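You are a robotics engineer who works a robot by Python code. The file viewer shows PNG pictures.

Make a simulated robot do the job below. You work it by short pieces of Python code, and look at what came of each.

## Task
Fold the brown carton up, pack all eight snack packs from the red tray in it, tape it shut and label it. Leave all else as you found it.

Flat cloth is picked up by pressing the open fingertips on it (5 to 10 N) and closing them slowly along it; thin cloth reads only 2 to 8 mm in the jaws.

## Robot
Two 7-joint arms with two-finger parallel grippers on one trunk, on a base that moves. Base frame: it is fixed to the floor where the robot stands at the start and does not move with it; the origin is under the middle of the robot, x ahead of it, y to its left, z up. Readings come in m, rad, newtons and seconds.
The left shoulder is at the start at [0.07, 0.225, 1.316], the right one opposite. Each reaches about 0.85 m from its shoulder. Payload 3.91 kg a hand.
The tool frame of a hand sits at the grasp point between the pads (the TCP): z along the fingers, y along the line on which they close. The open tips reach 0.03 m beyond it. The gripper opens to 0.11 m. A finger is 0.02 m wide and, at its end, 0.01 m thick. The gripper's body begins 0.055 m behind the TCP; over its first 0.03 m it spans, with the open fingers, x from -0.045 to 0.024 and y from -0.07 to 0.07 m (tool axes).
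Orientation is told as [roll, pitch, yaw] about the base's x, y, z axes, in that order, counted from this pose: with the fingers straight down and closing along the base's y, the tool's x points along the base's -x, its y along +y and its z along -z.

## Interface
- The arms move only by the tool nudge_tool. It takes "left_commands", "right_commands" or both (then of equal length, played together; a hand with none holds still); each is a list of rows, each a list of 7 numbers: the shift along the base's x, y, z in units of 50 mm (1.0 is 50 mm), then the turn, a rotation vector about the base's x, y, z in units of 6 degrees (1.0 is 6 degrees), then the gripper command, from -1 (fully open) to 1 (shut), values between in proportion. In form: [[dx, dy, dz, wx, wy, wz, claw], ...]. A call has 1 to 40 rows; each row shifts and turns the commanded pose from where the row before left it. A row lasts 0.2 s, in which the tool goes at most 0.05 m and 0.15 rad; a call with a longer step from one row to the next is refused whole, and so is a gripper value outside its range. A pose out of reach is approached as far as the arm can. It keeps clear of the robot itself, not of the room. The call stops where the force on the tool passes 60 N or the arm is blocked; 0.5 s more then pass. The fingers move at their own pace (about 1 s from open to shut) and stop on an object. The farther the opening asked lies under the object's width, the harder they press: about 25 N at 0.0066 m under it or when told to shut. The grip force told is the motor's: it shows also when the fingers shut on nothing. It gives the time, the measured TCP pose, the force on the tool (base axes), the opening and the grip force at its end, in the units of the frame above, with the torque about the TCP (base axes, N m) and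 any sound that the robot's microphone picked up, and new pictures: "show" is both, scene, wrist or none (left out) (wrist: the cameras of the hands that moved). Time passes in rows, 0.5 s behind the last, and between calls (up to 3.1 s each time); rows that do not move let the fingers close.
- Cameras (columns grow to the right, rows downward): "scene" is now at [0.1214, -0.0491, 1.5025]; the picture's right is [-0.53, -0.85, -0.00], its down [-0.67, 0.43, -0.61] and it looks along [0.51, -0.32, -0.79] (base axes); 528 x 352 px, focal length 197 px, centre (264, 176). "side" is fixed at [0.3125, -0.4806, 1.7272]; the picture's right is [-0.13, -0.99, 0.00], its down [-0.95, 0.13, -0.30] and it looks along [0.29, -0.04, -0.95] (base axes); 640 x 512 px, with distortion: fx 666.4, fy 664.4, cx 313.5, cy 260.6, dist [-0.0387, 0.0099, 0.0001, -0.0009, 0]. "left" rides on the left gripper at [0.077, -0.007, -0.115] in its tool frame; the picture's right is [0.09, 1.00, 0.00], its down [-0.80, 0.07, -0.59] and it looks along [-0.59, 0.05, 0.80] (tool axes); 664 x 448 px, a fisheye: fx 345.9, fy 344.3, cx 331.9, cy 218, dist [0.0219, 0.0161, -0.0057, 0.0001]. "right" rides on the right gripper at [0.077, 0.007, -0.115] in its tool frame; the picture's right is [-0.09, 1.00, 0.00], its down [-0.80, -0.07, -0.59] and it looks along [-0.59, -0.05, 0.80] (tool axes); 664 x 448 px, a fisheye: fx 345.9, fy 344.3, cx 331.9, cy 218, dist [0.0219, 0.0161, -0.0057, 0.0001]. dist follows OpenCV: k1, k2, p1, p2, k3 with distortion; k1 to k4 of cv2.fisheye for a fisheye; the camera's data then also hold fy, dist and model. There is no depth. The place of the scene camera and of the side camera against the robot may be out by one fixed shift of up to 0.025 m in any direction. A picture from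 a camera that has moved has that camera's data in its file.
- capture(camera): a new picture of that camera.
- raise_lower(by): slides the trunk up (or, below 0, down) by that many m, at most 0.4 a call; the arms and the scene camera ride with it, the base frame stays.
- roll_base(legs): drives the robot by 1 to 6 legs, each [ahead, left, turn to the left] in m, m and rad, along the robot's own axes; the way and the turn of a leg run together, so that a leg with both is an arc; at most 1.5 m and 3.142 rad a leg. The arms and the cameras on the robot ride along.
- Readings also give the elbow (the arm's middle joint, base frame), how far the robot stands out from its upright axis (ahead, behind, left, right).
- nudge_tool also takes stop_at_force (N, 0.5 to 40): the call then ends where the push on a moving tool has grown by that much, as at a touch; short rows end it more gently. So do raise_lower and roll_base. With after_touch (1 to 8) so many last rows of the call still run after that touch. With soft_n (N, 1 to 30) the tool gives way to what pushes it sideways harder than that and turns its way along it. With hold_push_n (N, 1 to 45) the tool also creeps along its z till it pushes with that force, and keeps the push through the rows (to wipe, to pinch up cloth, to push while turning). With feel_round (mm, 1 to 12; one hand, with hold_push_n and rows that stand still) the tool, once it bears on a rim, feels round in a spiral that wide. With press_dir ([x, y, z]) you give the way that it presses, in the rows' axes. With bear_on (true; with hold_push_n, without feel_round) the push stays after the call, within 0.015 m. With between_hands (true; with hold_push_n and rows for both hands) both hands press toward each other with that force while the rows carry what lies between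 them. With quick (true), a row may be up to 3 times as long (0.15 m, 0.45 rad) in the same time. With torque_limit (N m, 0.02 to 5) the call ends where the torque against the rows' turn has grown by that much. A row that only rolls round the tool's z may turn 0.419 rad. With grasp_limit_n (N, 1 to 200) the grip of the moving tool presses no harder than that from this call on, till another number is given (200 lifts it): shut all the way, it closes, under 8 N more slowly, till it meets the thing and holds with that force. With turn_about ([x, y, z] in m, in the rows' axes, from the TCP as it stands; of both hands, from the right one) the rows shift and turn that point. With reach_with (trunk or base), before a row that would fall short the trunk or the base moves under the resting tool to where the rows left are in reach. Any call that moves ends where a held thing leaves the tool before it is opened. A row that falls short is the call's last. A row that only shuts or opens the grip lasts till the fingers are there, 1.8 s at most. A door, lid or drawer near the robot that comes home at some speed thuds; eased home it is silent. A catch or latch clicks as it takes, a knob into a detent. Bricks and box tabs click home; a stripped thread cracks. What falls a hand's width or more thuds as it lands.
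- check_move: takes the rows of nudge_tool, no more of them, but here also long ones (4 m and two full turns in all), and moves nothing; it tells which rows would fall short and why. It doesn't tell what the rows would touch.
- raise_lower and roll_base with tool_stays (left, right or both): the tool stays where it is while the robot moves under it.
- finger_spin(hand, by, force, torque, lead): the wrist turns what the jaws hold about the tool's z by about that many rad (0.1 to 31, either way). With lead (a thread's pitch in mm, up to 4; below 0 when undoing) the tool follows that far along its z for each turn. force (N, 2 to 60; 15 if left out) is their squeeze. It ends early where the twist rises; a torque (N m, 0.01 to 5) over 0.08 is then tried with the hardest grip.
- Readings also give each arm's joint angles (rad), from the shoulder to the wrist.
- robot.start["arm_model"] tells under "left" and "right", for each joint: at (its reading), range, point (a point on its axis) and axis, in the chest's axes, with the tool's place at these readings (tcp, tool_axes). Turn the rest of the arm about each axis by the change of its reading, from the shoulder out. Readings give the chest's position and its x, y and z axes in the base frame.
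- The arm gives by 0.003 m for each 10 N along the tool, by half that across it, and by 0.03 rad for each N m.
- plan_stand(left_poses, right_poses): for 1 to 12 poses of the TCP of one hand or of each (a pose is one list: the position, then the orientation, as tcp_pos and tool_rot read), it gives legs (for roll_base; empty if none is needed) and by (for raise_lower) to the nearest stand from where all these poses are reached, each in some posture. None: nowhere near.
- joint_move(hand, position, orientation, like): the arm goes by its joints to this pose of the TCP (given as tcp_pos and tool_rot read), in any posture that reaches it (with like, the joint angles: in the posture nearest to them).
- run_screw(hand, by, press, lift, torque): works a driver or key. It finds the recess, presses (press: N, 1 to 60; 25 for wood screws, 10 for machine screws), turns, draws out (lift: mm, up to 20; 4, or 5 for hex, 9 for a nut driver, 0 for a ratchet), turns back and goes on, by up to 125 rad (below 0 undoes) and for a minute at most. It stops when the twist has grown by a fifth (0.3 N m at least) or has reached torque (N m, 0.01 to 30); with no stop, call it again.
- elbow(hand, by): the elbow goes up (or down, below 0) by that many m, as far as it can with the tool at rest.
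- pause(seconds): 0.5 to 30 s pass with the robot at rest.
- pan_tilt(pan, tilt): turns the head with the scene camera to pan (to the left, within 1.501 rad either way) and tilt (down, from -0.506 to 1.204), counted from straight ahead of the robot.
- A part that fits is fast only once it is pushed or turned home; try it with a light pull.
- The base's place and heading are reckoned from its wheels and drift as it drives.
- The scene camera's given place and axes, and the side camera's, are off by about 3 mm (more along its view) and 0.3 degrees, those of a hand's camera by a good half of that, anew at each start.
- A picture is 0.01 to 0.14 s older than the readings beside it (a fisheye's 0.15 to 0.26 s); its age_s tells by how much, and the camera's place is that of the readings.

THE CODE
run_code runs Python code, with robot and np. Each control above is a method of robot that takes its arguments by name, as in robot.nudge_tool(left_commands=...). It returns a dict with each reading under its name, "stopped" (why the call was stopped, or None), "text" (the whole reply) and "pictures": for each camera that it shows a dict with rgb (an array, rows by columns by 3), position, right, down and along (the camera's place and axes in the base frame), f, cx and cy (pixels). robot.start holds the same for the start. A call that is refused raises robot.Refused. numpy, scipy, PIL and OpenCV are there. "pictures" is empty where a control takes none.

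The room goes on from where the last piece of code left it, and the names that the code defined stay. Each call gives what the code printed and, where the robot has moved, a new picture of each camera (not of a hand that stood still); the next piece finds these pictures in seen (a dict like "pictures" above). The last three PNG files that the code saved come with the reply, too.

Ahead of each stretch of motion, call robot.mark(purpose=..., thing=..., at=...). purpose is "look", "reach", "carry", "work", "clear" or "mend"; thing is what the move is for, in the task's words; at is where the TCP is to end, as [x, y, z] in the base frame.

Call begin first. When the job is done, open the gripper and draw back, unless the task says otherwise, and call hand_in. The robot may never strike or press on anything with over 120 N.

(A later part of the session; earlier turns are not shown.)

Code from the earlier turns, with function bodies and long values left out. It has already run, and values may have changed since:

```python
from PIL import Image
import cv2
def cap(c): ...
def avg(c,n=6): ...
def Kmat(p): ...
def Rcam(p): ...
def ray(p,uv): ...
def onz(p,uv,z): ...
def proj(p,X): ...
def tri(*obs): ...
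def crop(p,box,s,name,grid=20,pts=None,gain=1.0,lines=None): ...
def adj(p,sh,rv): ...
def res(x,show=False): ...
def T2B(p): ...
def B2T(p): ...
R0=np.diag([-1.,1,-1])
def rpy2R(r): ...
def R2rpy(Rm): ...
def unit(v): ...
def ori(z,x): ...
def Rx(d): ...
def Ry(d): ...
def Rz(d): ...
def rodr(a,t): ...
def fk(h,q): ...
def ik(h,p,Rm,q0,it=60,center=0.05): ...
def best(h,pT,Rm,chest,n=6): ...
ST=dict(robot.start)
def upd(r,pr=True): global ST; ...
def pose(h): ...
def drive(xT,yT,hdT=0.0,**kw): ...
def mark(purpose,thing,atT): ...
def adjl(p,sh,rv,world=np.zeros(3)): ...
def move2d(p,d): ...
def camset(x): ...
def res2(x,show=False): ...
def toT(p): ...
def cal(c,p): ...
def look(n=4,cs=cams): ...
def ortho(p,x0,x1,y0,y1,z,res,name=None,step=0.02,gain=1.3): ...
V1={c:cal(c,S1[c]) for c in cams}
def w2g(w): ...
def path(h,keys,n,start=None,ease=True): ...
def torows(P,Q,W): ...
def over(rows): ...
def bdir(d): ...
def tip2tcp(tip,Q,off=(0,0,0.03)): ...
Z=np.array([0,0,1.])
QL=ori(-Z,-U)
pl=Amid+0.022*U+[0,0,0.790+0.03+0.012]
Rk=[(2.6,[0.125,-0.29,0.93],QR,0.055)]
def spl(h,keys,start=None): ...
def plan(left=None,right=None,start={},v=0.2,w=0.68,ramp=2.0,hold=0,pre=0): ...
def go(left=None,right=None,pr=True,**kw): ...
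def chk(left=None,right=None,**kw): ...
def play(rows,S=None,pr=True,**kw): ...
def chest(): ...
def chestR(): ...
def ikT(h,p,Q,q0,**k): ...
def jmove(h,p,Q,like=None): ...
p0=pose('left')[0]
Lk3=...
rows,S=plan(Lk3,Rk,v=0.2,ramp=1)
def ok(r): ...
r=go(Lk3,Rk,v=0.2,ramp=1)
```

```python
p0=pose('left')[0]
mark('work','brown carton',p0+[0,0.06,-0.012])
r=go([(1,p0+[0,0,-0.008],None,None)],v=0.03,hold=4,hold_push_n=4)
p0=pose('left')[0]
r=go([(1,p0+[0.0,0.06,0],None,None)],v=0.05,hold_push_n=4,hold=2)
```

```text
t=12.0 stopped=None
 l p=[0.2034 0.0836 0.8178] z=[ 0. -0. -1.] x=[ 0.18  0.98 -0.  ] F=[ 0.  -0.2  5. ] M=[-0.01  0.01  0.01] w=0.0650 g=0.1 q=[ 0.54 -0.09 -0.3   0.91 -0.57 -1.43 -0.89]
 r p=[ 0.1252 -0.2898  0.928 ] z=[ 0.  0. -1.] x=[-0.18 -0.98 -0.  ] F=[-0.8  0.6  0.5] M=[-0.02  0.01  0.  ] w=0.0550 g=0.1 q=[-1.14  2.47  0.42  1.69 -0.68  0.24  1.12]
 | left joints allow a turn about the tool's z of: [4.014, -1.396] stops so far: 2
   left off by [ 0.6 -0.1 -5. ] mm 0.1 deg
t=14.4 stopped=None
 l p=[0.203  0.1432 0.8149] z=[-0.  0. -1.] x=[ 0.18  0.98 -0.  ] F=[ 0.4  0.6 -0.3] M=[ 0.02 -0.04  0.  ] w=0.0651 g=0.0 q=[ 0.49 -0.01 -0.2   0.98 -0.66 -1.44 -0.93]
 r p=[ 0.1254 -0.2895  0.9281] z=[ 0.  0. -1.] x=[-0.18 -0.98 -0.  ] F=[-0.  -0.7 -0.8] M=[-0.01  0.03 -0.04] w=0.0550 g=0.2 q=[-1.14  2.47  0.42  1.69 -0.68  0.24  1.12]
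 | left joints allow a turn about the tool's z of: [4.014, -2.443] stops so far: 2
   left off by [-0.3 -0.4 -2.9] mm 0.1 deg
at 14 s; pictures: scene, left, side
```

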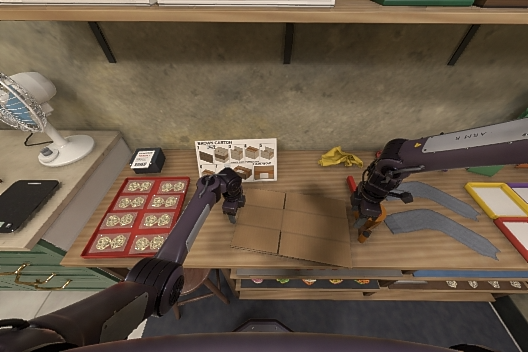

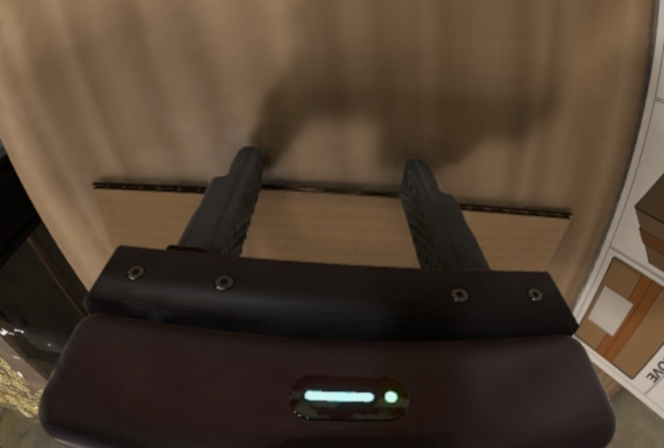

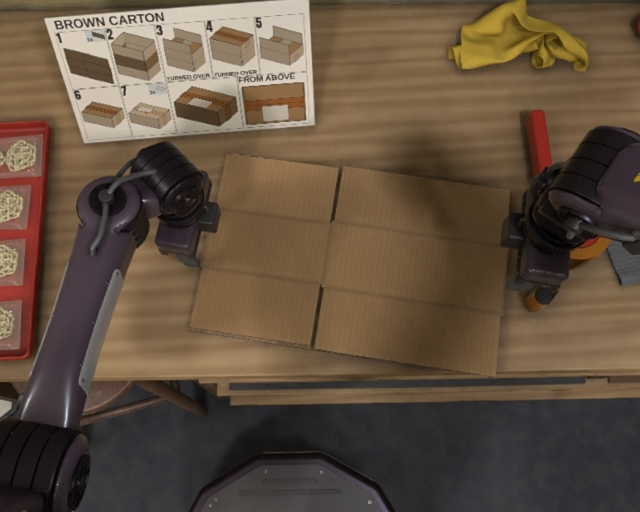

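```python
V=look(4)
crop(V['side'],(170,130,560,400),3.8,'a.png',grid=10,gain=1.2)
crop(V['left'],(70,130,600,260),2.8,'b.png',grid=20,gain=1.4)
crop(V['right'],(120,0,540,200),3.5,'c.png',grid=20,gain=1.8)
```

```text
at 14 s; pictures: a.png, b.png, c.png
```

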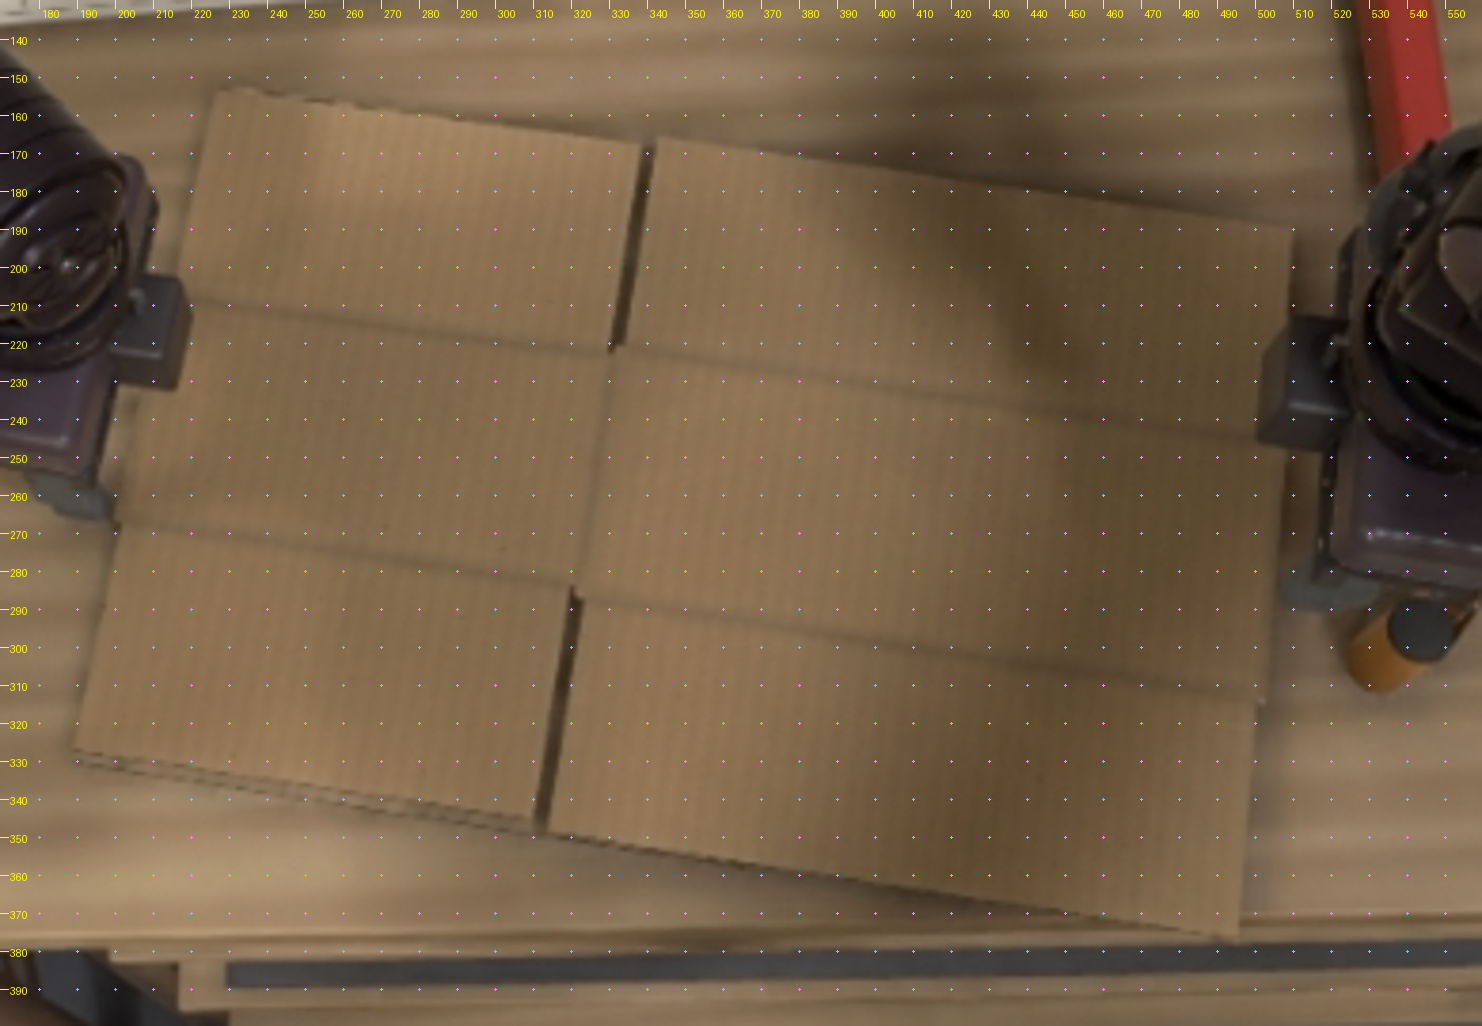

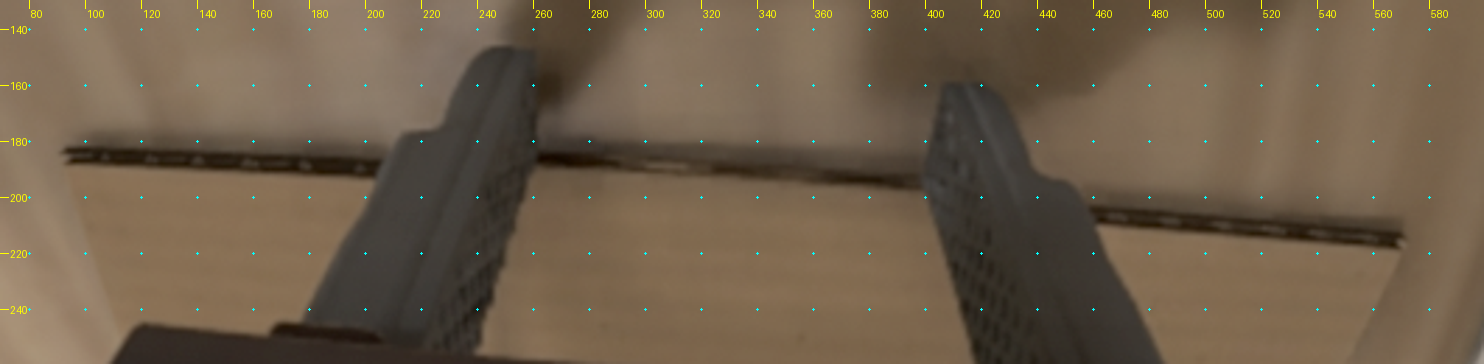

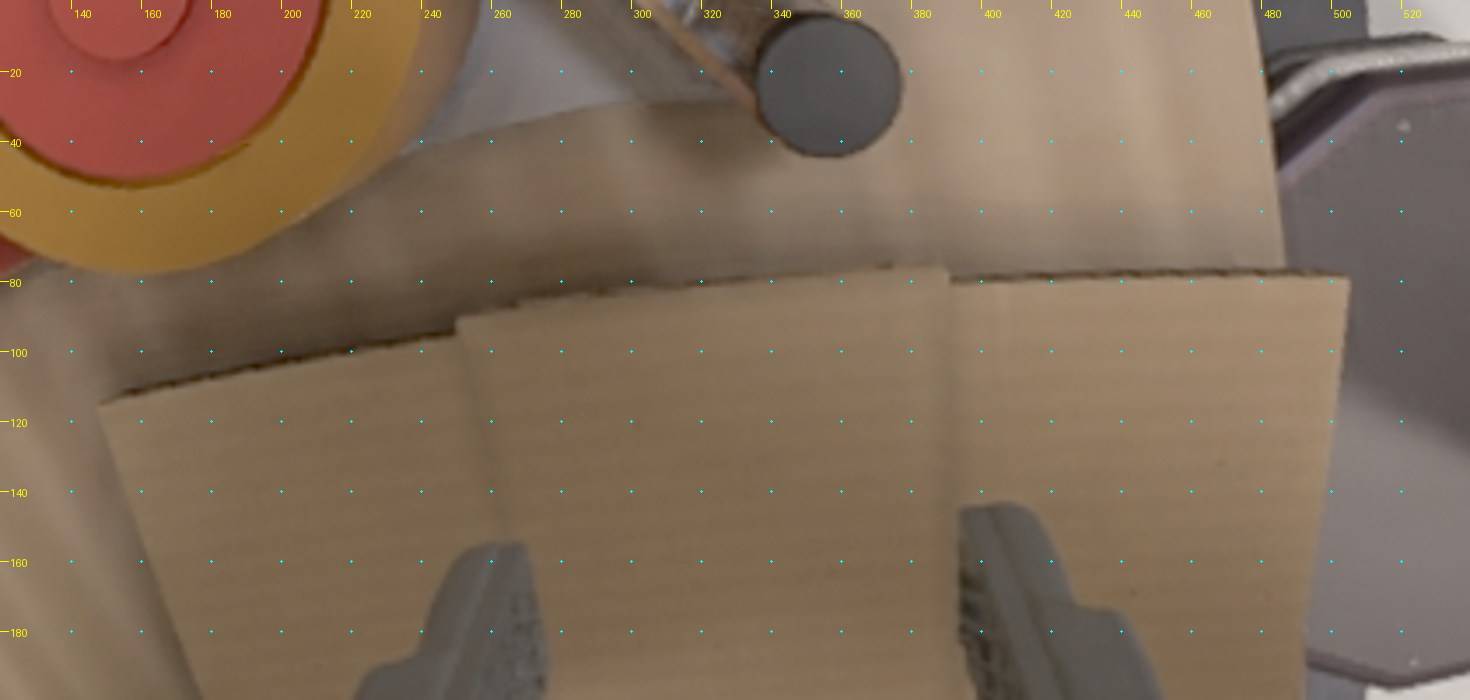

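```python
sd,L,R=V['side'],V['left'],V['right']
print(tri((R,(390.5,76)),(sd,(502.5,314.5))), tri((R,(505.5,79)),(sd,(495.5,377.5))), tri((R,(148,115)),(sd,(510,190))))
print(onz(R,[(390.5,76),(250,90),(505.5,79),(148,115)],0.796))
print(tri((L,(93,188)),(sd,(189,327))), tri((L,(571,217)),(sd,(227,153))))
print(onz(L,[(93,188),(571,217),(330,192)],0.788))
print(onz(sd,[(189,327),(227,153),(201,267)],0.788),onz(sd,[(312,347),(340,166.5),(321,285),(331,221.5)],0.796))
print(onz(R,(356.5,24),0.836))
# fingertips in own cameras
for h in ('left','right'):
    p,Q=pose(h); w=ST[h+'_grip_width']/2
    print(h,proj(V[h],[p+Q@[sx*0.01,sy*w,0.03] for sy in(-1,1) for sx in (1,-1)]).round(1).tolist(), proj(sd,[p+Q@[sx*0.01,sy*(w+0.01),0.03] for sy in(-1,1) for sx in (1,-1)]).round(1).tolist())
```

```text
(array([ 0.0813, -0.2967,  0.7918]), [[-0.3, 0.3], [0.1, 0.1]]) (array([-0.0078, -0.2781,  0.7937]), [[-0.2, 0.3], [0.1, 0.1]]) (array([ 0.272 , -0.3256,  0.795 ]), [[0.4, 0.0], [0.1, -0.3]])
[[ 0.0814 -0.2979  0.796 ]
 [ 0.1827 -0.3156  0.796 ]
 [-0.007  -0.279   0.796 ]
 [ 0.2717 -0.3259  0.796 ]]
(array([0.071 , 0.1487, 0.7875]), [[-0.5, -0.5], [0.2, -0.2]]) (array([0.3434, 0.102 , 0.7858]), [[-0.8, 0.1], [-0.1, -0.3]])
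[[0.0718 0.1486 0.788 ]
 [0.3419 0.1038 0.788 ]
 [0.2016 0.1315 0.788 ]]
[[0.0707 0.1489 0.788 ]
 [0.3418 0.1015 0.788 ]
 [0.1594 0.135  0.788 ]] [[ 0.0385 -0.0249  0.796 ]
 [ 0.3129 -0.0709  0.796 ]
 [ 0.1277 -0.039   0.796 ]
 [ 0.2244 -0.0554  0.796 ]]
[ 0.0977 -0.3441  0.836 ]
left [[261.2, 143.3], [261.9, 180.8], [402.5, 154.4], [394.7, 190.7]] [[183.8, 265.5], [197.2, 267.6], [196.3, 211.9], [209.4, 213.9]]
right [[274.7, 150.7], [281.7, 186.7], [392.8, 141.4], [392.7, 178.5]] [[526.0, 237.9], [510.8, 235.5], [521.6, 292.8], [506.0, 290.3]]
at 14 s; pictures: none, as the robot has not moved
```

```python
yaw=-9.8; U=Rz(yaw)@[0,-1,0]; Vv=Rz(yaw)@[1,0,0]
Amid=np.array([0.207,0.128,0]); Cmid=np.array([0.132,-0.3055,0]); ZT=0.783
def QRt(phi): a=np.radians(phi); return ori(-Z*np.cos(a)-U*np.sin(a),U*np.cos(a)-Z*np.sin(a))
def QLt(psi): a=np.radians(psi); return ori(-Z*np.cos(a)+U*np.sin(a),-U*np.cos(a)-Z*np.sin(a))
pr0=Cmid+U*0.0155+Z*(ZT+0.002+0.03)
Dp=Cmid-U*0.18+Z*(ZT+0.002)
def rfing(th,phi,s,Dp,W=0.18):
    a=np.radians(th); Q=QRt(phi); e=U*np.cos(a)+Z*np.sin(a)
    if th+phi<90: return tip2tcp(Dp+W*e,Q,(-0.01,0,0.03-s)),Q
    return tip2tcp(Dp+(W-s)*e,Q,(-0.01,0,0.03)),Q
keys=[(1,pr0+Z*0.04,QRt(0),0.06),(2,pr0,None,None)]+[(3+i,*rfing(th,ph,s,Dp),None) for i,(th,ph,s) in enumerate([(12,10,.007),(25,22,.008),(45,42,.02),(70,52,.025),(100,55,.025)])]
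r=chk(None,keys)
for like in ([0.9,0.7,-1.2,1.3,-1.0,0,1],[0.3,0.2,0.1,1.3,-0.5,-1.4,-1],[0.3,0.2,0.1,1.3,-0.5,-1.4,1.5]):
    q=like; print('--')
    for k in [(0,pr0+Z*0.11,QRt(0))]+keys:
        q,e,mg,pts=ikT('right',k[1],k[2] if k[2] is not None else QRt(0),q); print(q.round(2),round(e,3),round(mg,2),pts[3].round(2))
```

```text
14 rows: right hand would fall short: row 2, 3, 4 (row 2: joint 1, 2 at its end (1 is at the shoulder); short by 0.026 m and 0.0 rad; another posture of the arm reaches the last pose; with reach_with the robot looks for a place from which the rows are in reach)
--
[ 1.41  1.04 -1.76  1.55 -1.23 -0.08  0.69] 0.0 0.23 [-0.11 -0.45  1.29]
[ 1.15  0.97 -1.61  1.4  -1.14 -0.16  0.58] 0.0 0.32 [-0.1  -0.43  1.24]
[ 1.02  0.91 -1.52  1.28 -1.09 -0.21  0.49] 0.0 0.38 [-0.1  -0.42  1.21]
[ 1.03  1.01 -1.49  1.36 -1.05 -0.03  0.46] 0.0 0.41 [-0.12 -0.44  1.23]
[ 1.03  1.11 -1.45  1.41 -1.01  0.18  0.43] 0.0 0.46 [-0.14 -0.46  1.24]
[ 0.94  1.15 -1.34  1.42 -0.89  0.49  0.42] 0.0 0.58 [-0.16 -0.47  1.24]
[ 0.87  1.12 -1.25  1.48 -0.8   0.56  0.52] 0.0 0.66 [-0.16 -0.46  1.23]
[ 0.84  0.99 -1.2   1.52 -0.75  0.45  0.61] 0.0 0.71 [-0.14 -0.44  1.2 ]
--
[ 0.18  0.04  0.31  1.7  -0.05 -1.88 -1.66] 0.0 0.13 [-0.2  -0.22  1.02]
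[ 0.15  0.03  0.36  1.54 -0.23 -1.69 -1.52] 0.0 0.32 [-0.21 -0.21  1.02]
[ 0.17  0.07  0.39  1.39 -0.56 -1.57 -1.23] 0.0 0.44 [-0.21 -0.23  1.02]
[ 0.26 -0.09  0.65  1.45 -0.6  -1.7  -1.41] 0.0 0.31 [-0.18 -0.18  1.03]
[ 0.37 -0.21  0.8   1.52 -0.27 -1.84 -1.82] 0.0 0.16 [-0.16 -0.15  1.04]
[ 0.53 -0.31  0.99  1.5  -0.   -2.01 -2.14] 0.006 0.0 [-0.12 -0.12  1.07]
[ 0.59 -0.4   1.07  1.56 -0.   -2.01 -2.12] 0.072 0.0 [-0.11 -0.1   1.09]
[ 0.47 -0.4   0.61  1.47  0.85 -2.01 -2.6 ] 0.031 0.0 [-0.14 -0.09  1.07]
--
[ 0.18  0.03  0.32  1.7  -0.08 -1.88 -1.64] 0.0 0.13 [-0.2  -0.22  1.03]
[ 0.15  0.03  0.36  1.54 -0.24 -1.69 -1.51] 0.0 0.32 [-0.21 -0.21  1.02]
[ 0.17  0.07  0.39  1.39 -0.56 -1.57 -1.22] 0.0 0.44 [-0.21 -0.23  1.02]
[ 0.26 -0.09  0.65  1.45 -0.6  -1.7  -1.4 ] 0.0 0.31 [-0.18 -0.18  1.03]
[ 0.37 -0.21  0.8   1.52 -0.27 -1.84 -1.82] 0.0 0.16 [-0.16 -0.15  1.04]
[ 0.53 -0.31  0.99  1.5  -0.   -2.01 -2.14] 0.006 0.0 [-0.12 -0.12  1.07]
[ 0.59 -0.4   1.07  1.56 -0.   -2.01 -2.12] 0.072 0.0 [-0.11 -0.1   1.09]
[ 0.47 -0.4   0.61  1.47  0.85 -2.01 -2.6 ] 0.031 0.0 [-0.14 -0.09  1.07]
at 14 s; pictures: scene, side
```

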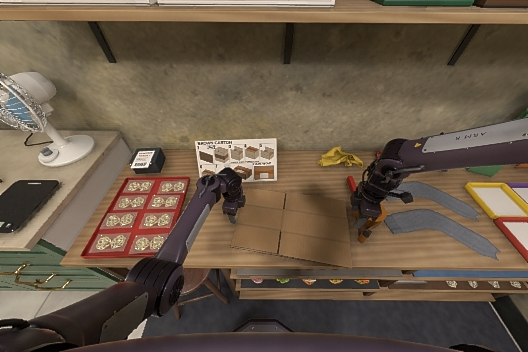

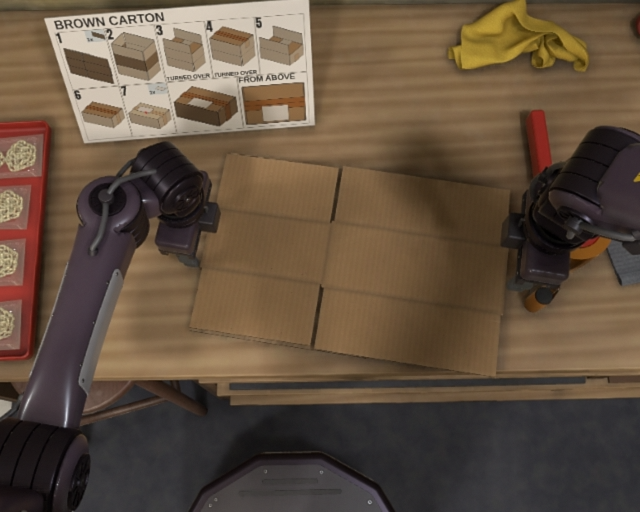

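```python
def fkT(h,q):
    P,Q,pts,axs=fk(h,q); Rc=chestR(); return Rc@P+chest(),Rc@Q,pts@Rc.T+chest()
def simj(h,q1,n=8):
    q0=np.array(ST[h+'_joint angles'])
    for s in np.linspace(0,1,n+1):
        P,Q,pts=fkT(h,q0+(q1-q0)*s); print(round(s,2),'tcp',P.round(3),'z',Q[:,2].round(2),'elbow',pts[3].round(2))
tg=pr0+Z*0.125
q,e,mg,pts=ikT('right',tg,QRt(0),[1.41,1.04,-1.76,1.55,-1.23,-0.08,0.69]); print(q,e); simj('right',q)
```

```text
[ 1.4678  1.0496 -1.7972  1.5793 -1.2537 -0.0543  0.7064] 2.7854424282996584e-16
0.0 tcp [ 0.129 -0.288  0.926] z [-0.  0. -1.] elbow [-0.05 -0.38  1.4 ]
0.12 tcp [ 0.131 -0.44   0.994] z [ 0.1  -0.16 -0.98] elbow [-0.11 -0.42  1.44]
0.25 tcp [ 0.082 -0.539  1.025] z [ 0.11 -0.22 -0.97] elbow [-0.18 -0.46  1.44]
0.38 tcp [ 0.028 -0.575  1.006] z [ 0.09 -0.17 -0.98] elbow [-0.24 -0.48  1.41]
0.5 tcp [ 0.002 -0.553  0.959] z [ 0.07 -0.06 -1.  ] elbow [-0.27 -0.5   1.36]
0.62 tcp [ 0.011 -0.492  0.915] z [ 0.05  0.07 -1.  ] elbow [-0.26 -0.5   1.31]
0.75 tcp [ 0.044 -0.416  0.895] z [ 0.02  0.15 -0.99] elbow [-0.22 -0.49  1.27]
0.88 tcp [ 0.086 -0.353  0.904] z [-0.01  0.13 -0.99] elbow [-0.16 -0.48  1.27]
1.0 tcp [ 0.129 -0.321  0.94 ] z [ 0. -0. -1.] elbow [-0.11 -0.45  1.29]
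at 14 s; pictures: none, as the robot has not moved
```

```python
tg=pr0+Z*0.135
q,e,mg,pts=ikT('right',tg,QRt(0),q)
mark('reach','brown carton',pr0)
try:
    r=jmove('right',tg,QRt(0),q)
    r=chk(None,keys)
except robot.Refused as ex: print(ex)
```

```text
t=19.9 stopped=None
 l p=[0.2031 0.1431 0.8151] z=[-0.  0. -1.] x=[ 0.18  0.98 -0.  ] F=[0.7 0.6 0.1] M=[-0.02  0.02  0.02] w=0.0651 g=0.1 q=[ 0.49 -0.01 -0.2   0.98 -0.66 -1.44 -0.92]
 r p=[ 0.1301 -0.3217  0.95  ] z=[-0. -0. -1.] x=[-0.17 -0.99  0.  ] F=[ 1.1 -0.1 -0.1] M=[-0.01 -0.   -0.01] w=0.0550 g=0.0 q=[ 1.46  1.04 -1.76  1.57 -1.29 -0.06  0.7 ]
 | stops so far: 2
14 rows: every row is in reach
at 20 s; pictures: scene, right, side
```

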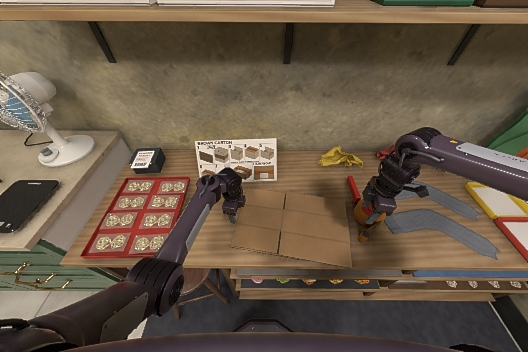

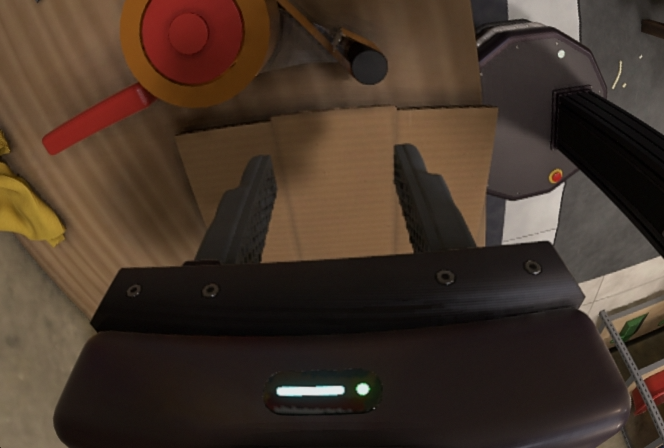

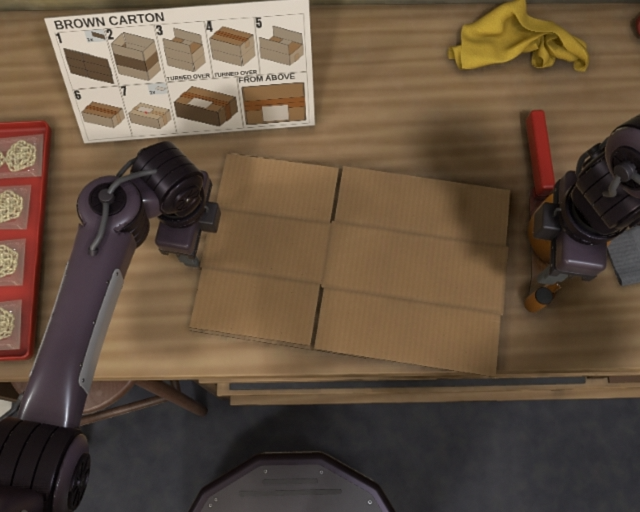

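```python
S2={c:cal(c,avg(c,6)) for c in ['right']}
mark('reach','brown carton',pr0)
r=go([(1,pose('left')[0]-Z*0.001,None,None)],v=0.01,hold=4,hold_push_n=2.5)
zt=pose('left')[0][2]-0.03; print('table',zt)
pr0=Cmid+U*0.0145+Z*(zt+0.003+0.03)
r=go(None,[(1,pr0+Z*0.03,QRt(0),0.055),(2,pr0,None,None)],v=lambda t:0.15 if t<1 else 0.05,hold=1)
```

```text
t=21.2 stopped=None
 l p=[0.2041 0.1431 0.8094] z=[ 0. -0. -1.] x=[0.18 0.98 0.  ] F=[-1.6  1.3  5.3] M=[-0.    0.13  0.03] w=0.0651 g=0.1 q=[ 0.5  -0.01 -0.21  0.96 -0.65 -1.42 -0.93]
 r p=[ 0.1297 -0.3216  0.95  ] z=[-0. -0. -1.] x=[-0.17 -0.99  0.  ] F=[-0.4  0.8  0. ] M=[-0.    0.02  0.  ] w=0.0550 g=0.0 q=[ 1.46  1.04 -1.76  1.57 -1.29 -0.06  0.7 ]
 | left joints allow a turn about the tool's z of: [4.014, -2.443] stops so far: 2
   left off by [ 1.   0.  -4.7] mm 0.2 deg
table 0.7794
t=23.1 stopped=None
 l p=[0.2037 0.1428 0.8094] z=[ 0. -0. -1.] x=[0.18 0.98 0.  ] F=[0.8 0.4 2.6] M=[ 0.01  0.01 -0.02] w=0.0651 g=0.0 q=[ 0.49 -0.01 -0.2   0.97 -0.65 -1.43 -0.92]
 r p=[ 0.1294 -0.3194  0.8127] z=[-0.  0. -1.] x=[-0.17 -0.98  0.  ] F=[-0.5  0.9  0.5] M=[ 0.01 -0.01  0.  ] w=0.0550 g=0.0 q=[ 1.21  0.87 -1.86  1.29 -0.97 -0.07  0.61]
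 | right joints allow a turn about the tool's z of: [2.618, -3.84] stops so far: 2
   right off by [-0.1  0.4  0.3] mm 0.3 deg
at 23 s; pictures: scene, right, left, side
```

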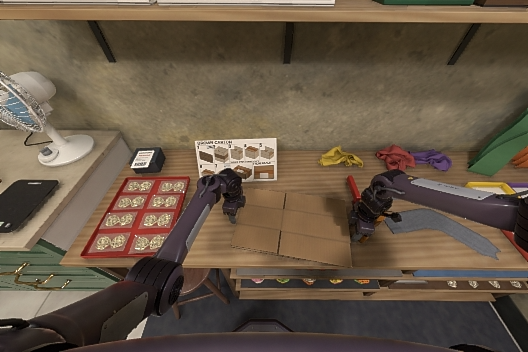

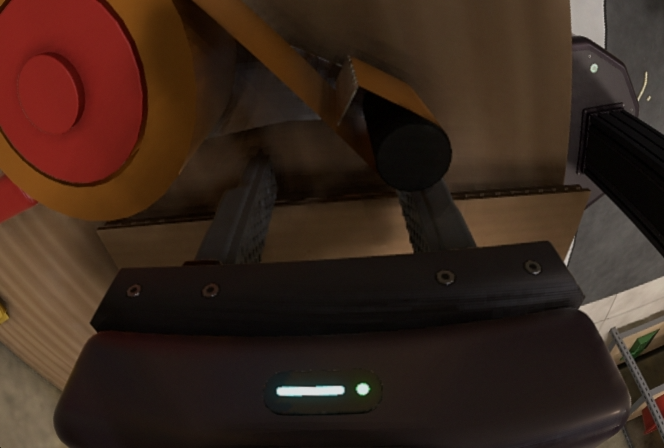

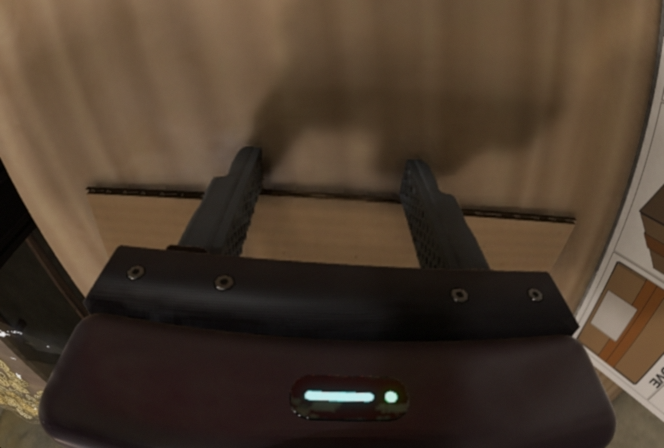

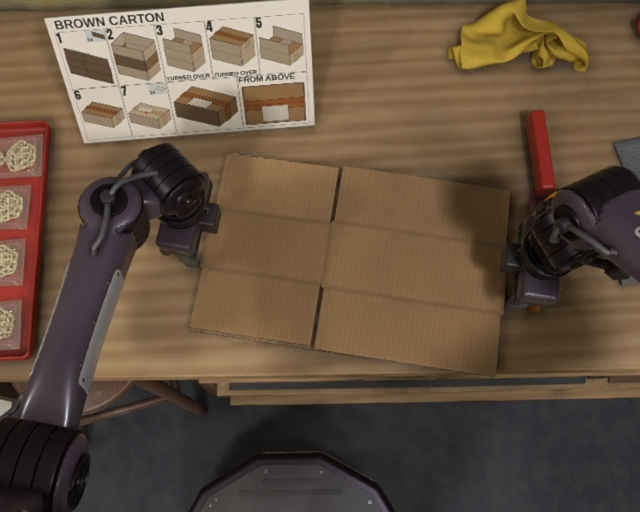

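```python
ZT=0.780
S3={c:cal(c,avg(c,8)) for c in ['right']}
crop(S3['right'],(180,0,480,220),5,'a.png',grid=10,gain=2.0)
p0=pose('right')[0]
mark('work','brown carton',p0-U*0.02+Z*0.06)
r=go(None,[(1,p0-U*0.005,None,None)],v=0.015,hold=6,hold_push_n=6,press_dir=bdir(-U))
p0,Q0=pose('right'); Cc=p0-U*0.01; Cc[2]=0.790; s0=Cc[2]-(p0[2]-0.03); print(Cc,s0)
th0=2.0; Dp=Cc-0.18*(U*np.cos(np.radians(th0))+Z*np.sin(np.radians(th0)))
keys=[(i+1,*rfing(th,ph,s0,Dp),None) for i,(th,ph) in enumerate([(5,1),(8,3),(11,6),(14,9),(17,12),(20,15)])]
r=go(None,keys,v=0.025,hold=2,hold_push_n=6,press_dir=bdir(-U))
```

```text
t=25.1 stopped=None
 l p=[0.2042 0.1445 0.8091] z=[ 0.    0.01 -1.  ] x=[0.17 0.98 0.01] F=[1.5 3.2 3.3] M=[ 0.05 -0.09  0.09] w=0.0652 g=0.0 q=[ 0.49 -0.01 -0.21  0.97 -0.65 -1.43 -0.92]
 r p=[ 0.1293 -0.3092  0.8121] z=[-0.   -0.01 -1.  ] x=[-0.17 -0.99  0.01] F=[-1.2 -5.9 -0.3] M=[-0.13  0.04  0.14] w=0.0551 g=0.4 q=[ 1.21  0.85 -1.85  1.29 -0.99 -0.09  0.64]
 | right joints allow a turn about the tool's z of: [2.618, -3.84] stops so far: 2
   right off by [-1.   5.3 -0.6] mm 0.5 deg
[ 0.131  -0.2993  0.79  ] 0.007900000000000018
t=28.1 stopped=None
 l p=[0.2041 0.147  0.8103] z=[ 0.    0.01 -1.  ] x=[0.17 0.98 0.01] F=[1.4 7.  2.2] M=[ 0.12 -0.05  0.11] w=0.0651 g=0.6 q=[ 0.49 -0.01 -0.21  0.97 -0.65 -1.43 -0.92]
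 r p=[ 0.1297 -0.3104  0.864 ] z=[ 0.05  0.25 -0.97] x=[-0.17 -0.95 -0.26] F=[-1.5 -7.8  0.5] M=[-0.18  0.09  0.11] w=0.0551 g=0.9 q=[ 1.23  1.05 -1.75  1.41 -0.95  0.13  0.54]
 | right joints allow a turn about the tool's z of: [2.618, -3.84] stops so far: 2
   right off by [-0.5 -6.5 -0. ] mm 0.3 deg
at 28 s; pictures: scene, right, side, a.png
```

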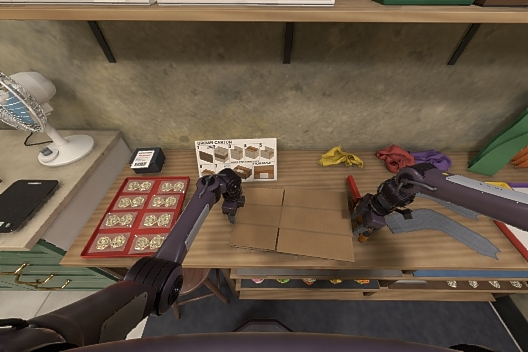

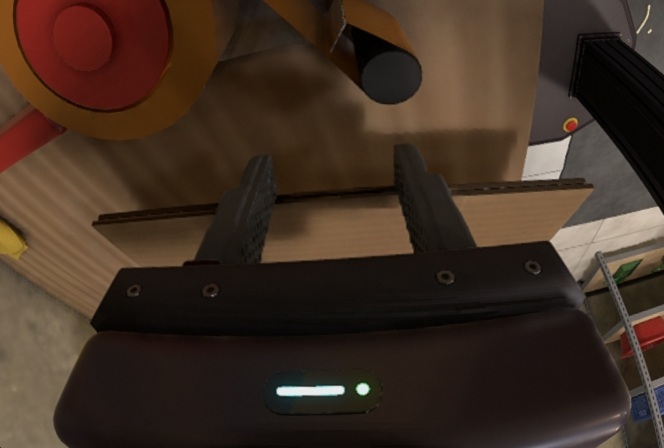

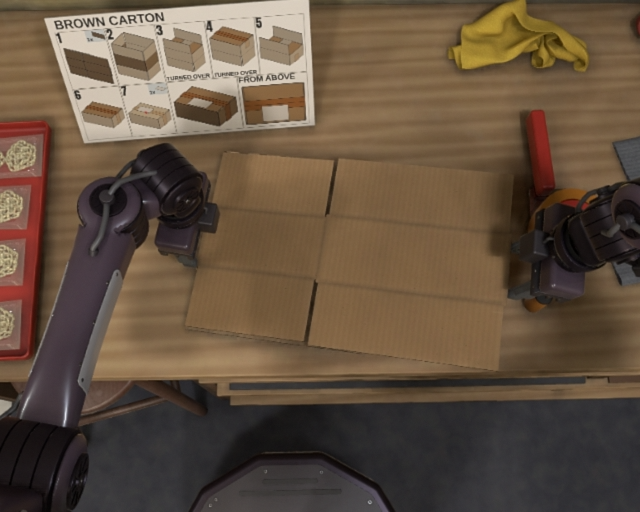

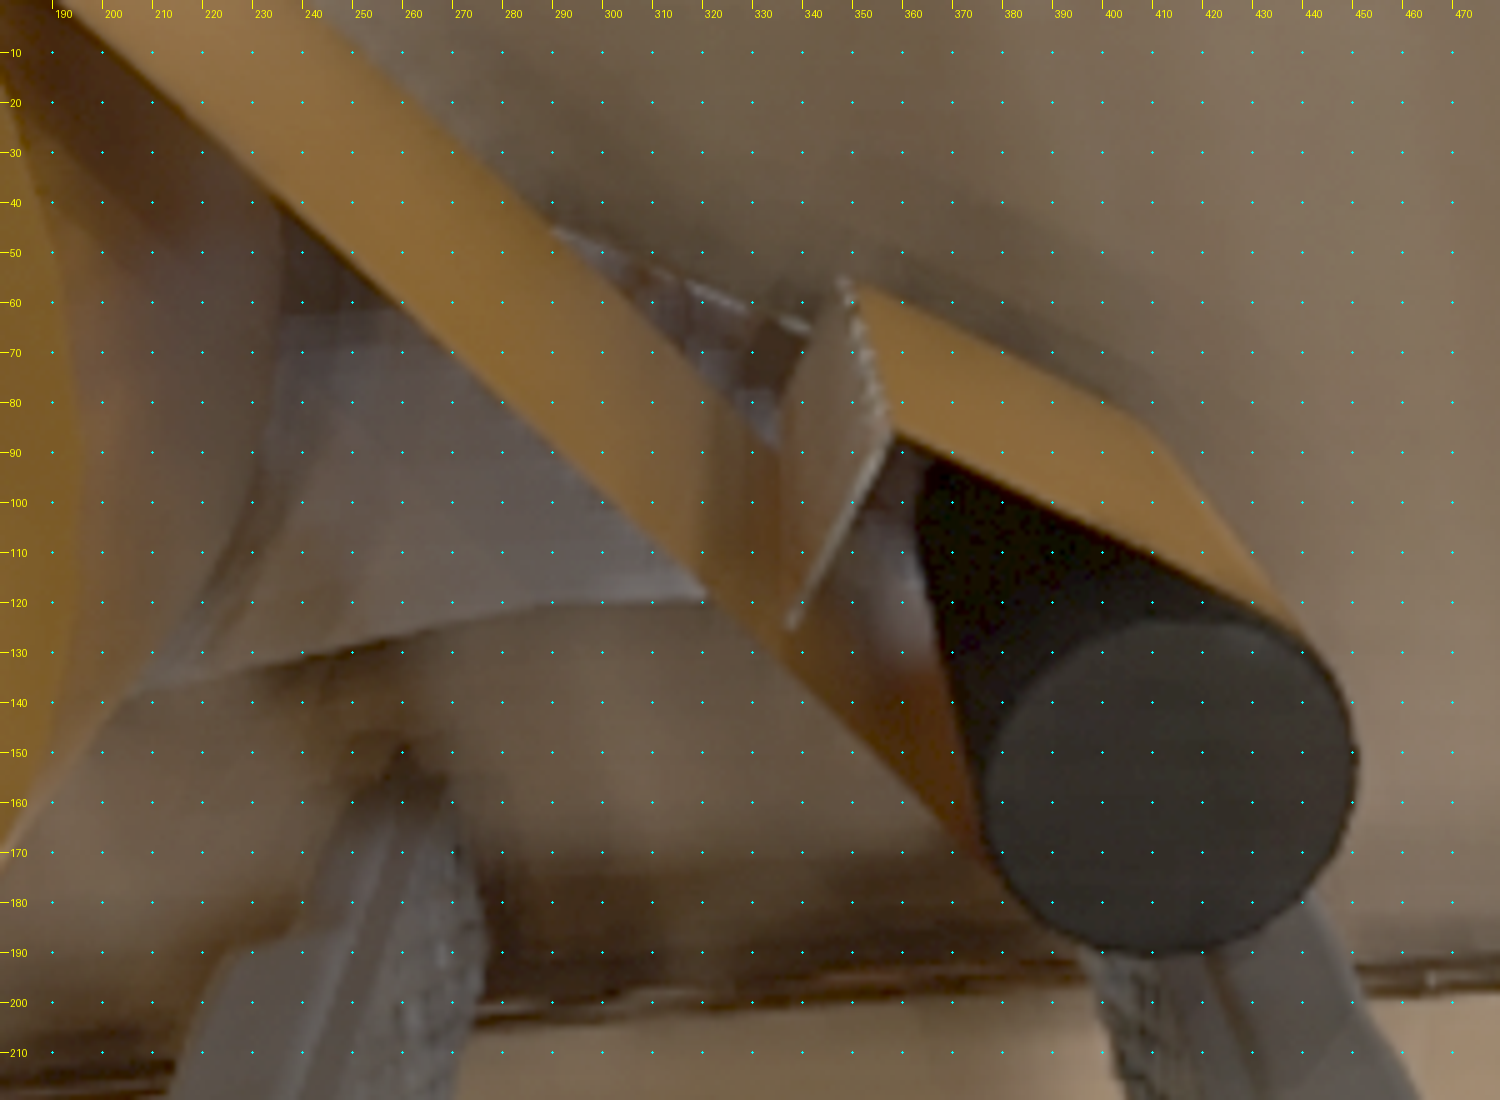

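```python
V=look(4)
crop(V['scene'],(215,175,375,275),9,'a.png',grid=10,gain=1.2)
crop(V['side'],(170,130,560,400),3.8,'b.png',grid=10,gain=1.2)
crop(V['left'],(70,130,600,260),2.8,'c.png',grid=20,gain=1.4)
```

```text
at 28 s; pictures: a.png, b.png, c.png
```

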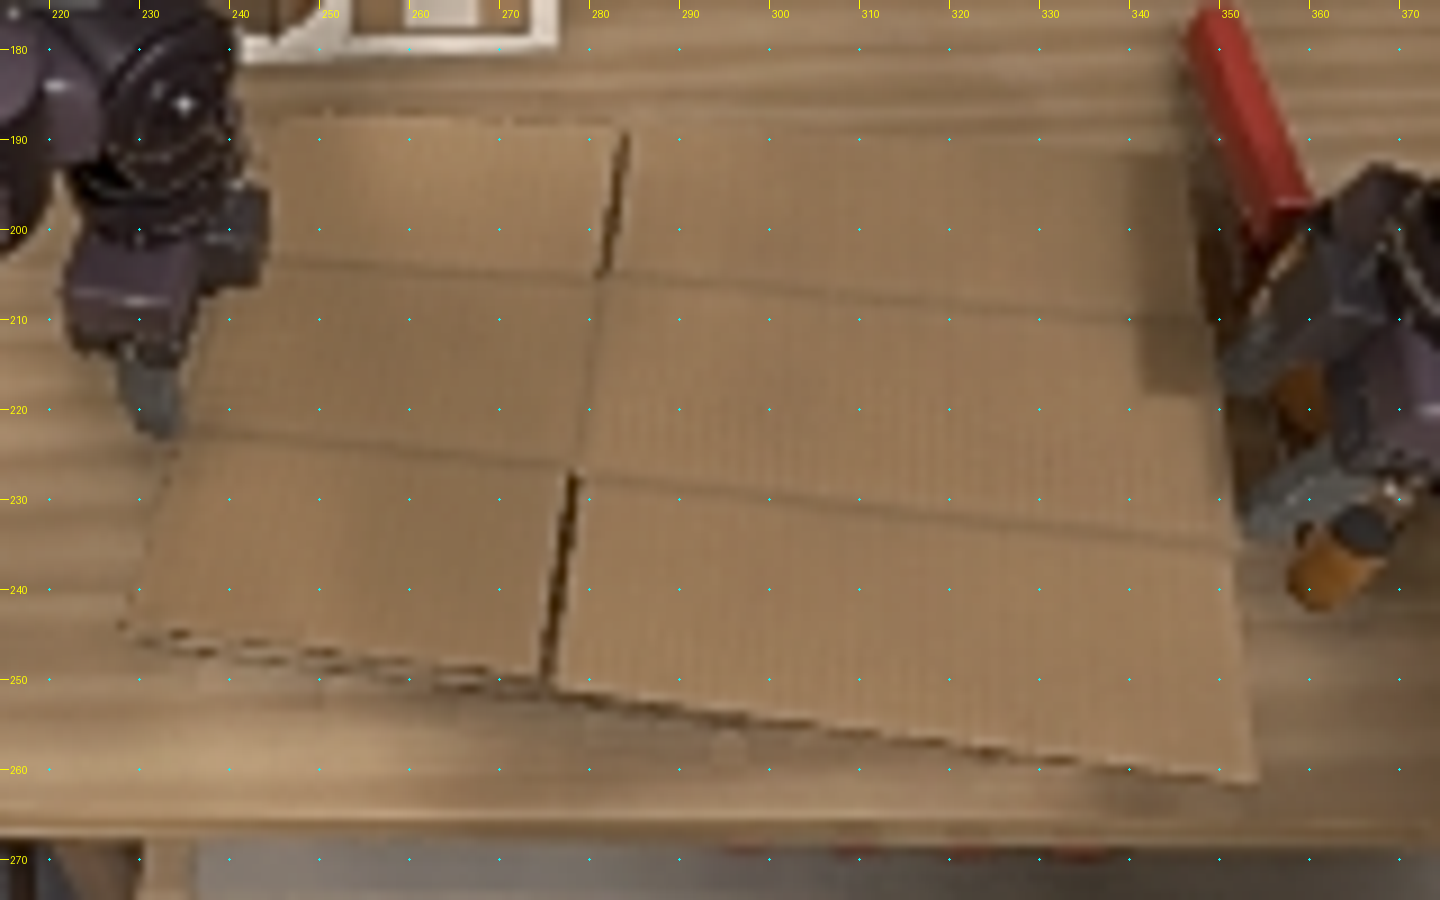

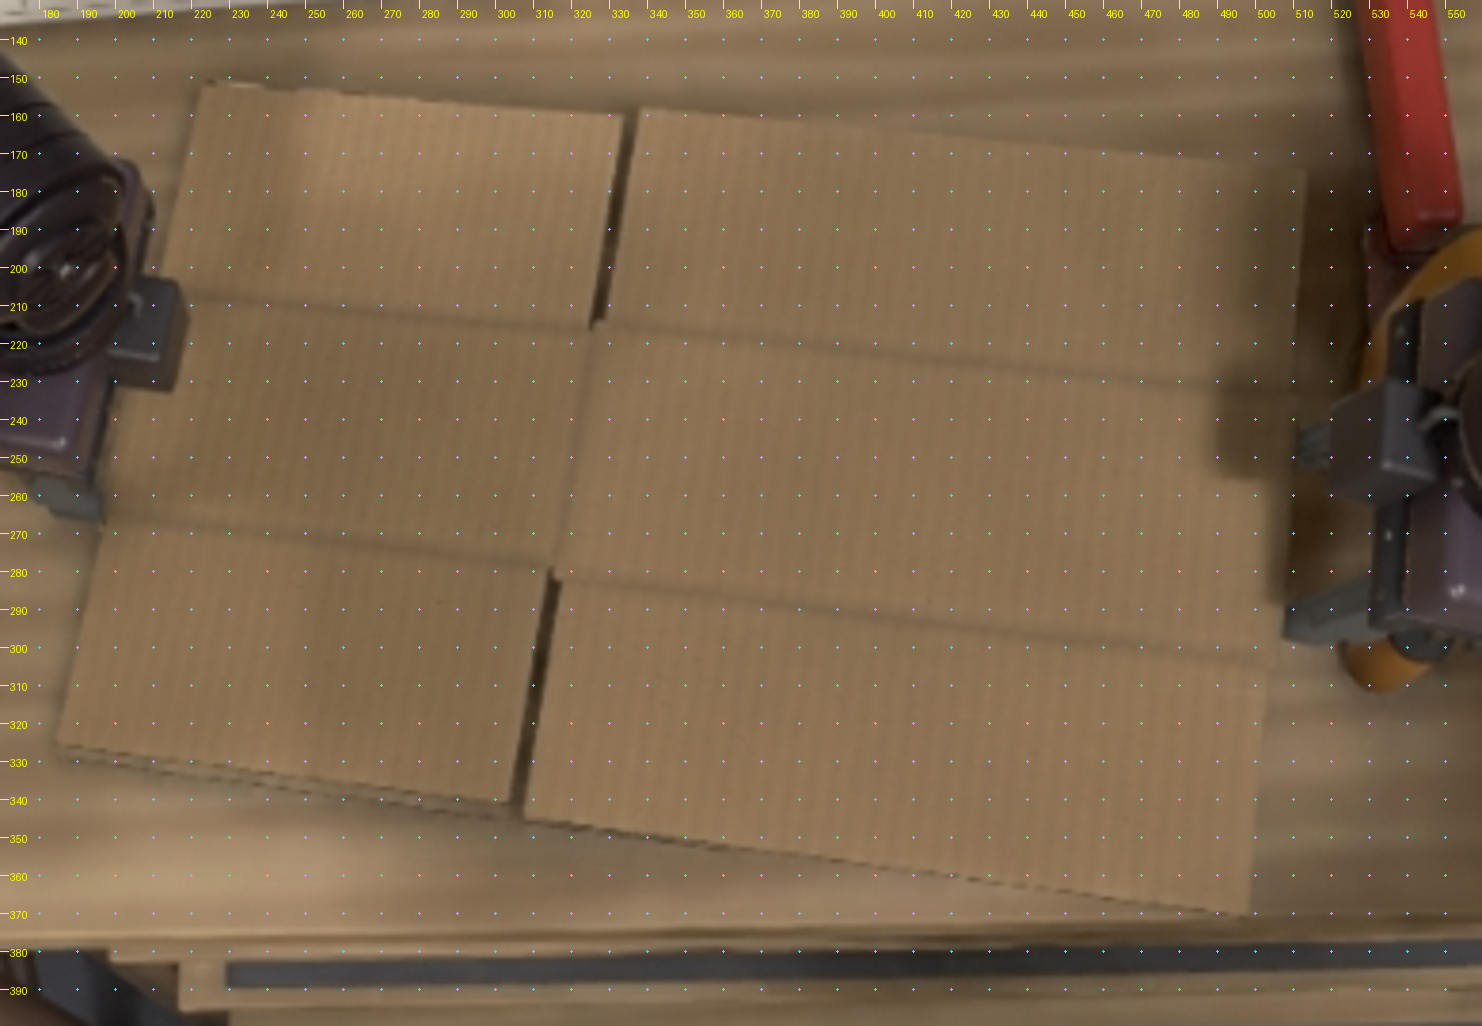

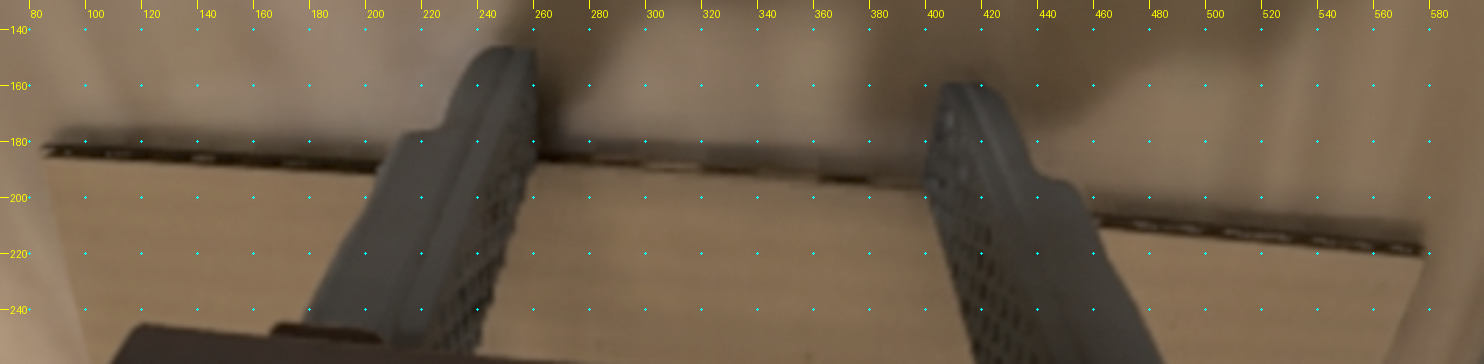

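```python
p0,Q0=pose('right')
mark('work','brown carton',p0-U*0.012)
r=go(None,[(1,p0-U*0.012,None,None)],v=0.007,ramp=1,hold=3,stop_at_force=22)
```

```text
t=30.7 stopped=None
 l p=[0.2029 0.1511 0.8103] z=[ 0.    0.02 -1.  ] x=[0.17 0.99 0.02] F=[ 2.2 15.4  3.6] M=[ 0.32 -0.12  0.01] w=0.0651 g=0.0 q=[ 0.49  0.   -0.21  0.97 -0.65 -1.43 -0.92]
 r p=[ 0.1312 -0.3061  0.8644] z=[ 0.04  0.24 -0.97] x=[-0.17 -0.96 -0.24] F=[ -3.2 -19.5   1.4] M=[-0.41  0.11  0.32] w=0.0551 g=0.2 q=[ 1.23  1.03 -1.75  1.42 -0.96  0.11  0.56]
 | right joints allow a turn about the tool's z of: [2.618, -3.84] stops so far: 2
   right off by [-0.6 -7.4  0.4] mm 0.9 deg
at 31 s; pictures: scene, right, left, side
```

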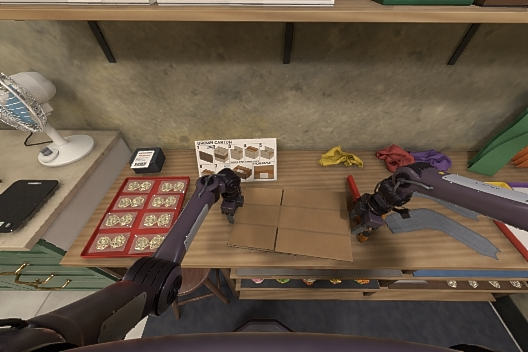

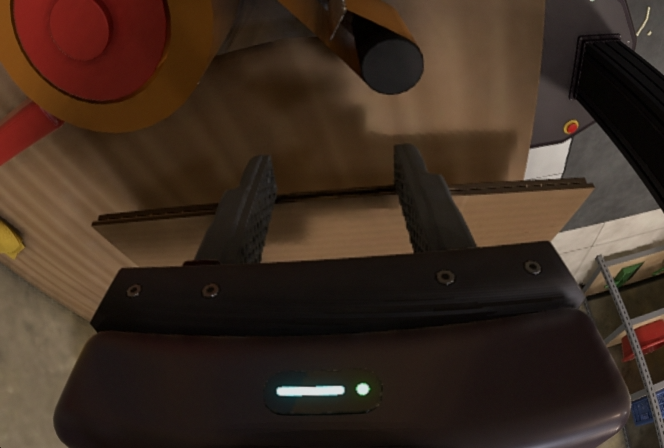

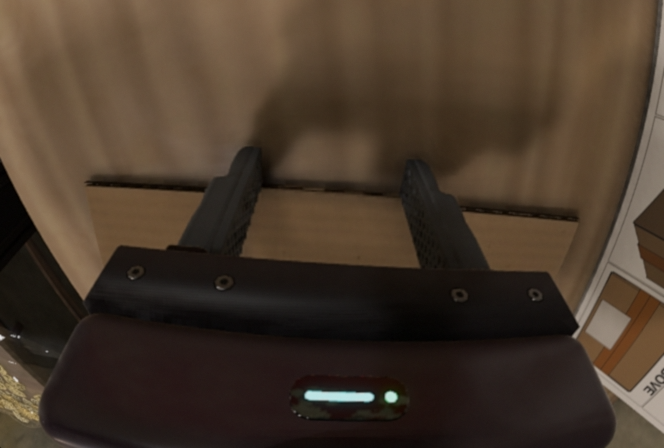

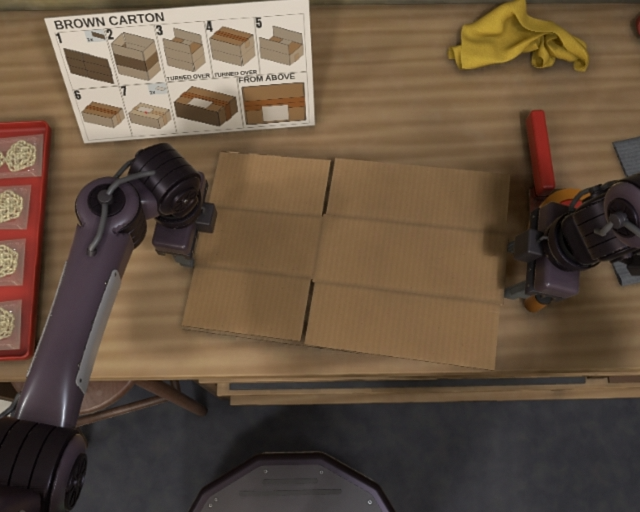

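```python
V8=V; V=look(8)
def rect(p,P0,e1,e2,a0,a1,b0,b1,res):
    a=np.arange(a0,a1,res); b=np.arange(b1,b0,-res); A,B=np.meshgrid(a,b)
    X=np.array(P0)+A.reshape(-1,1)*np.array(e1)+B.reshape(-1,1)*np.array(e2)
    uv=proj(p,X).reshape(*A.shape,2).astype(np.float32); return cv2.remap(p['rgb'],uv[...,0],uv[...,1],cv2.INTER_CUBIC)
ims=[]
for W_,dy in ((V1,-0.0),(V8,0.026),(V,0.030)):
    P0=np.array([0.0695,0.127+dy,0.78])
    ims.append(rect(W_['scene'],P0,U,Z,-0.02,0.46,-0.03,0.09,0.00033)); 
Image.fromarray(np.vstack(ims)).save('a.png')
crop(V['right'],(70,150,620,270),2.8,'b.png',grid=20,gain=1.8)
crop(V['left'],(70,150,340,230),5.5,'c.png',grid=20,gain=1.6)
```

```text
at 31 s; pictures: a.png, b.png, c.png
```

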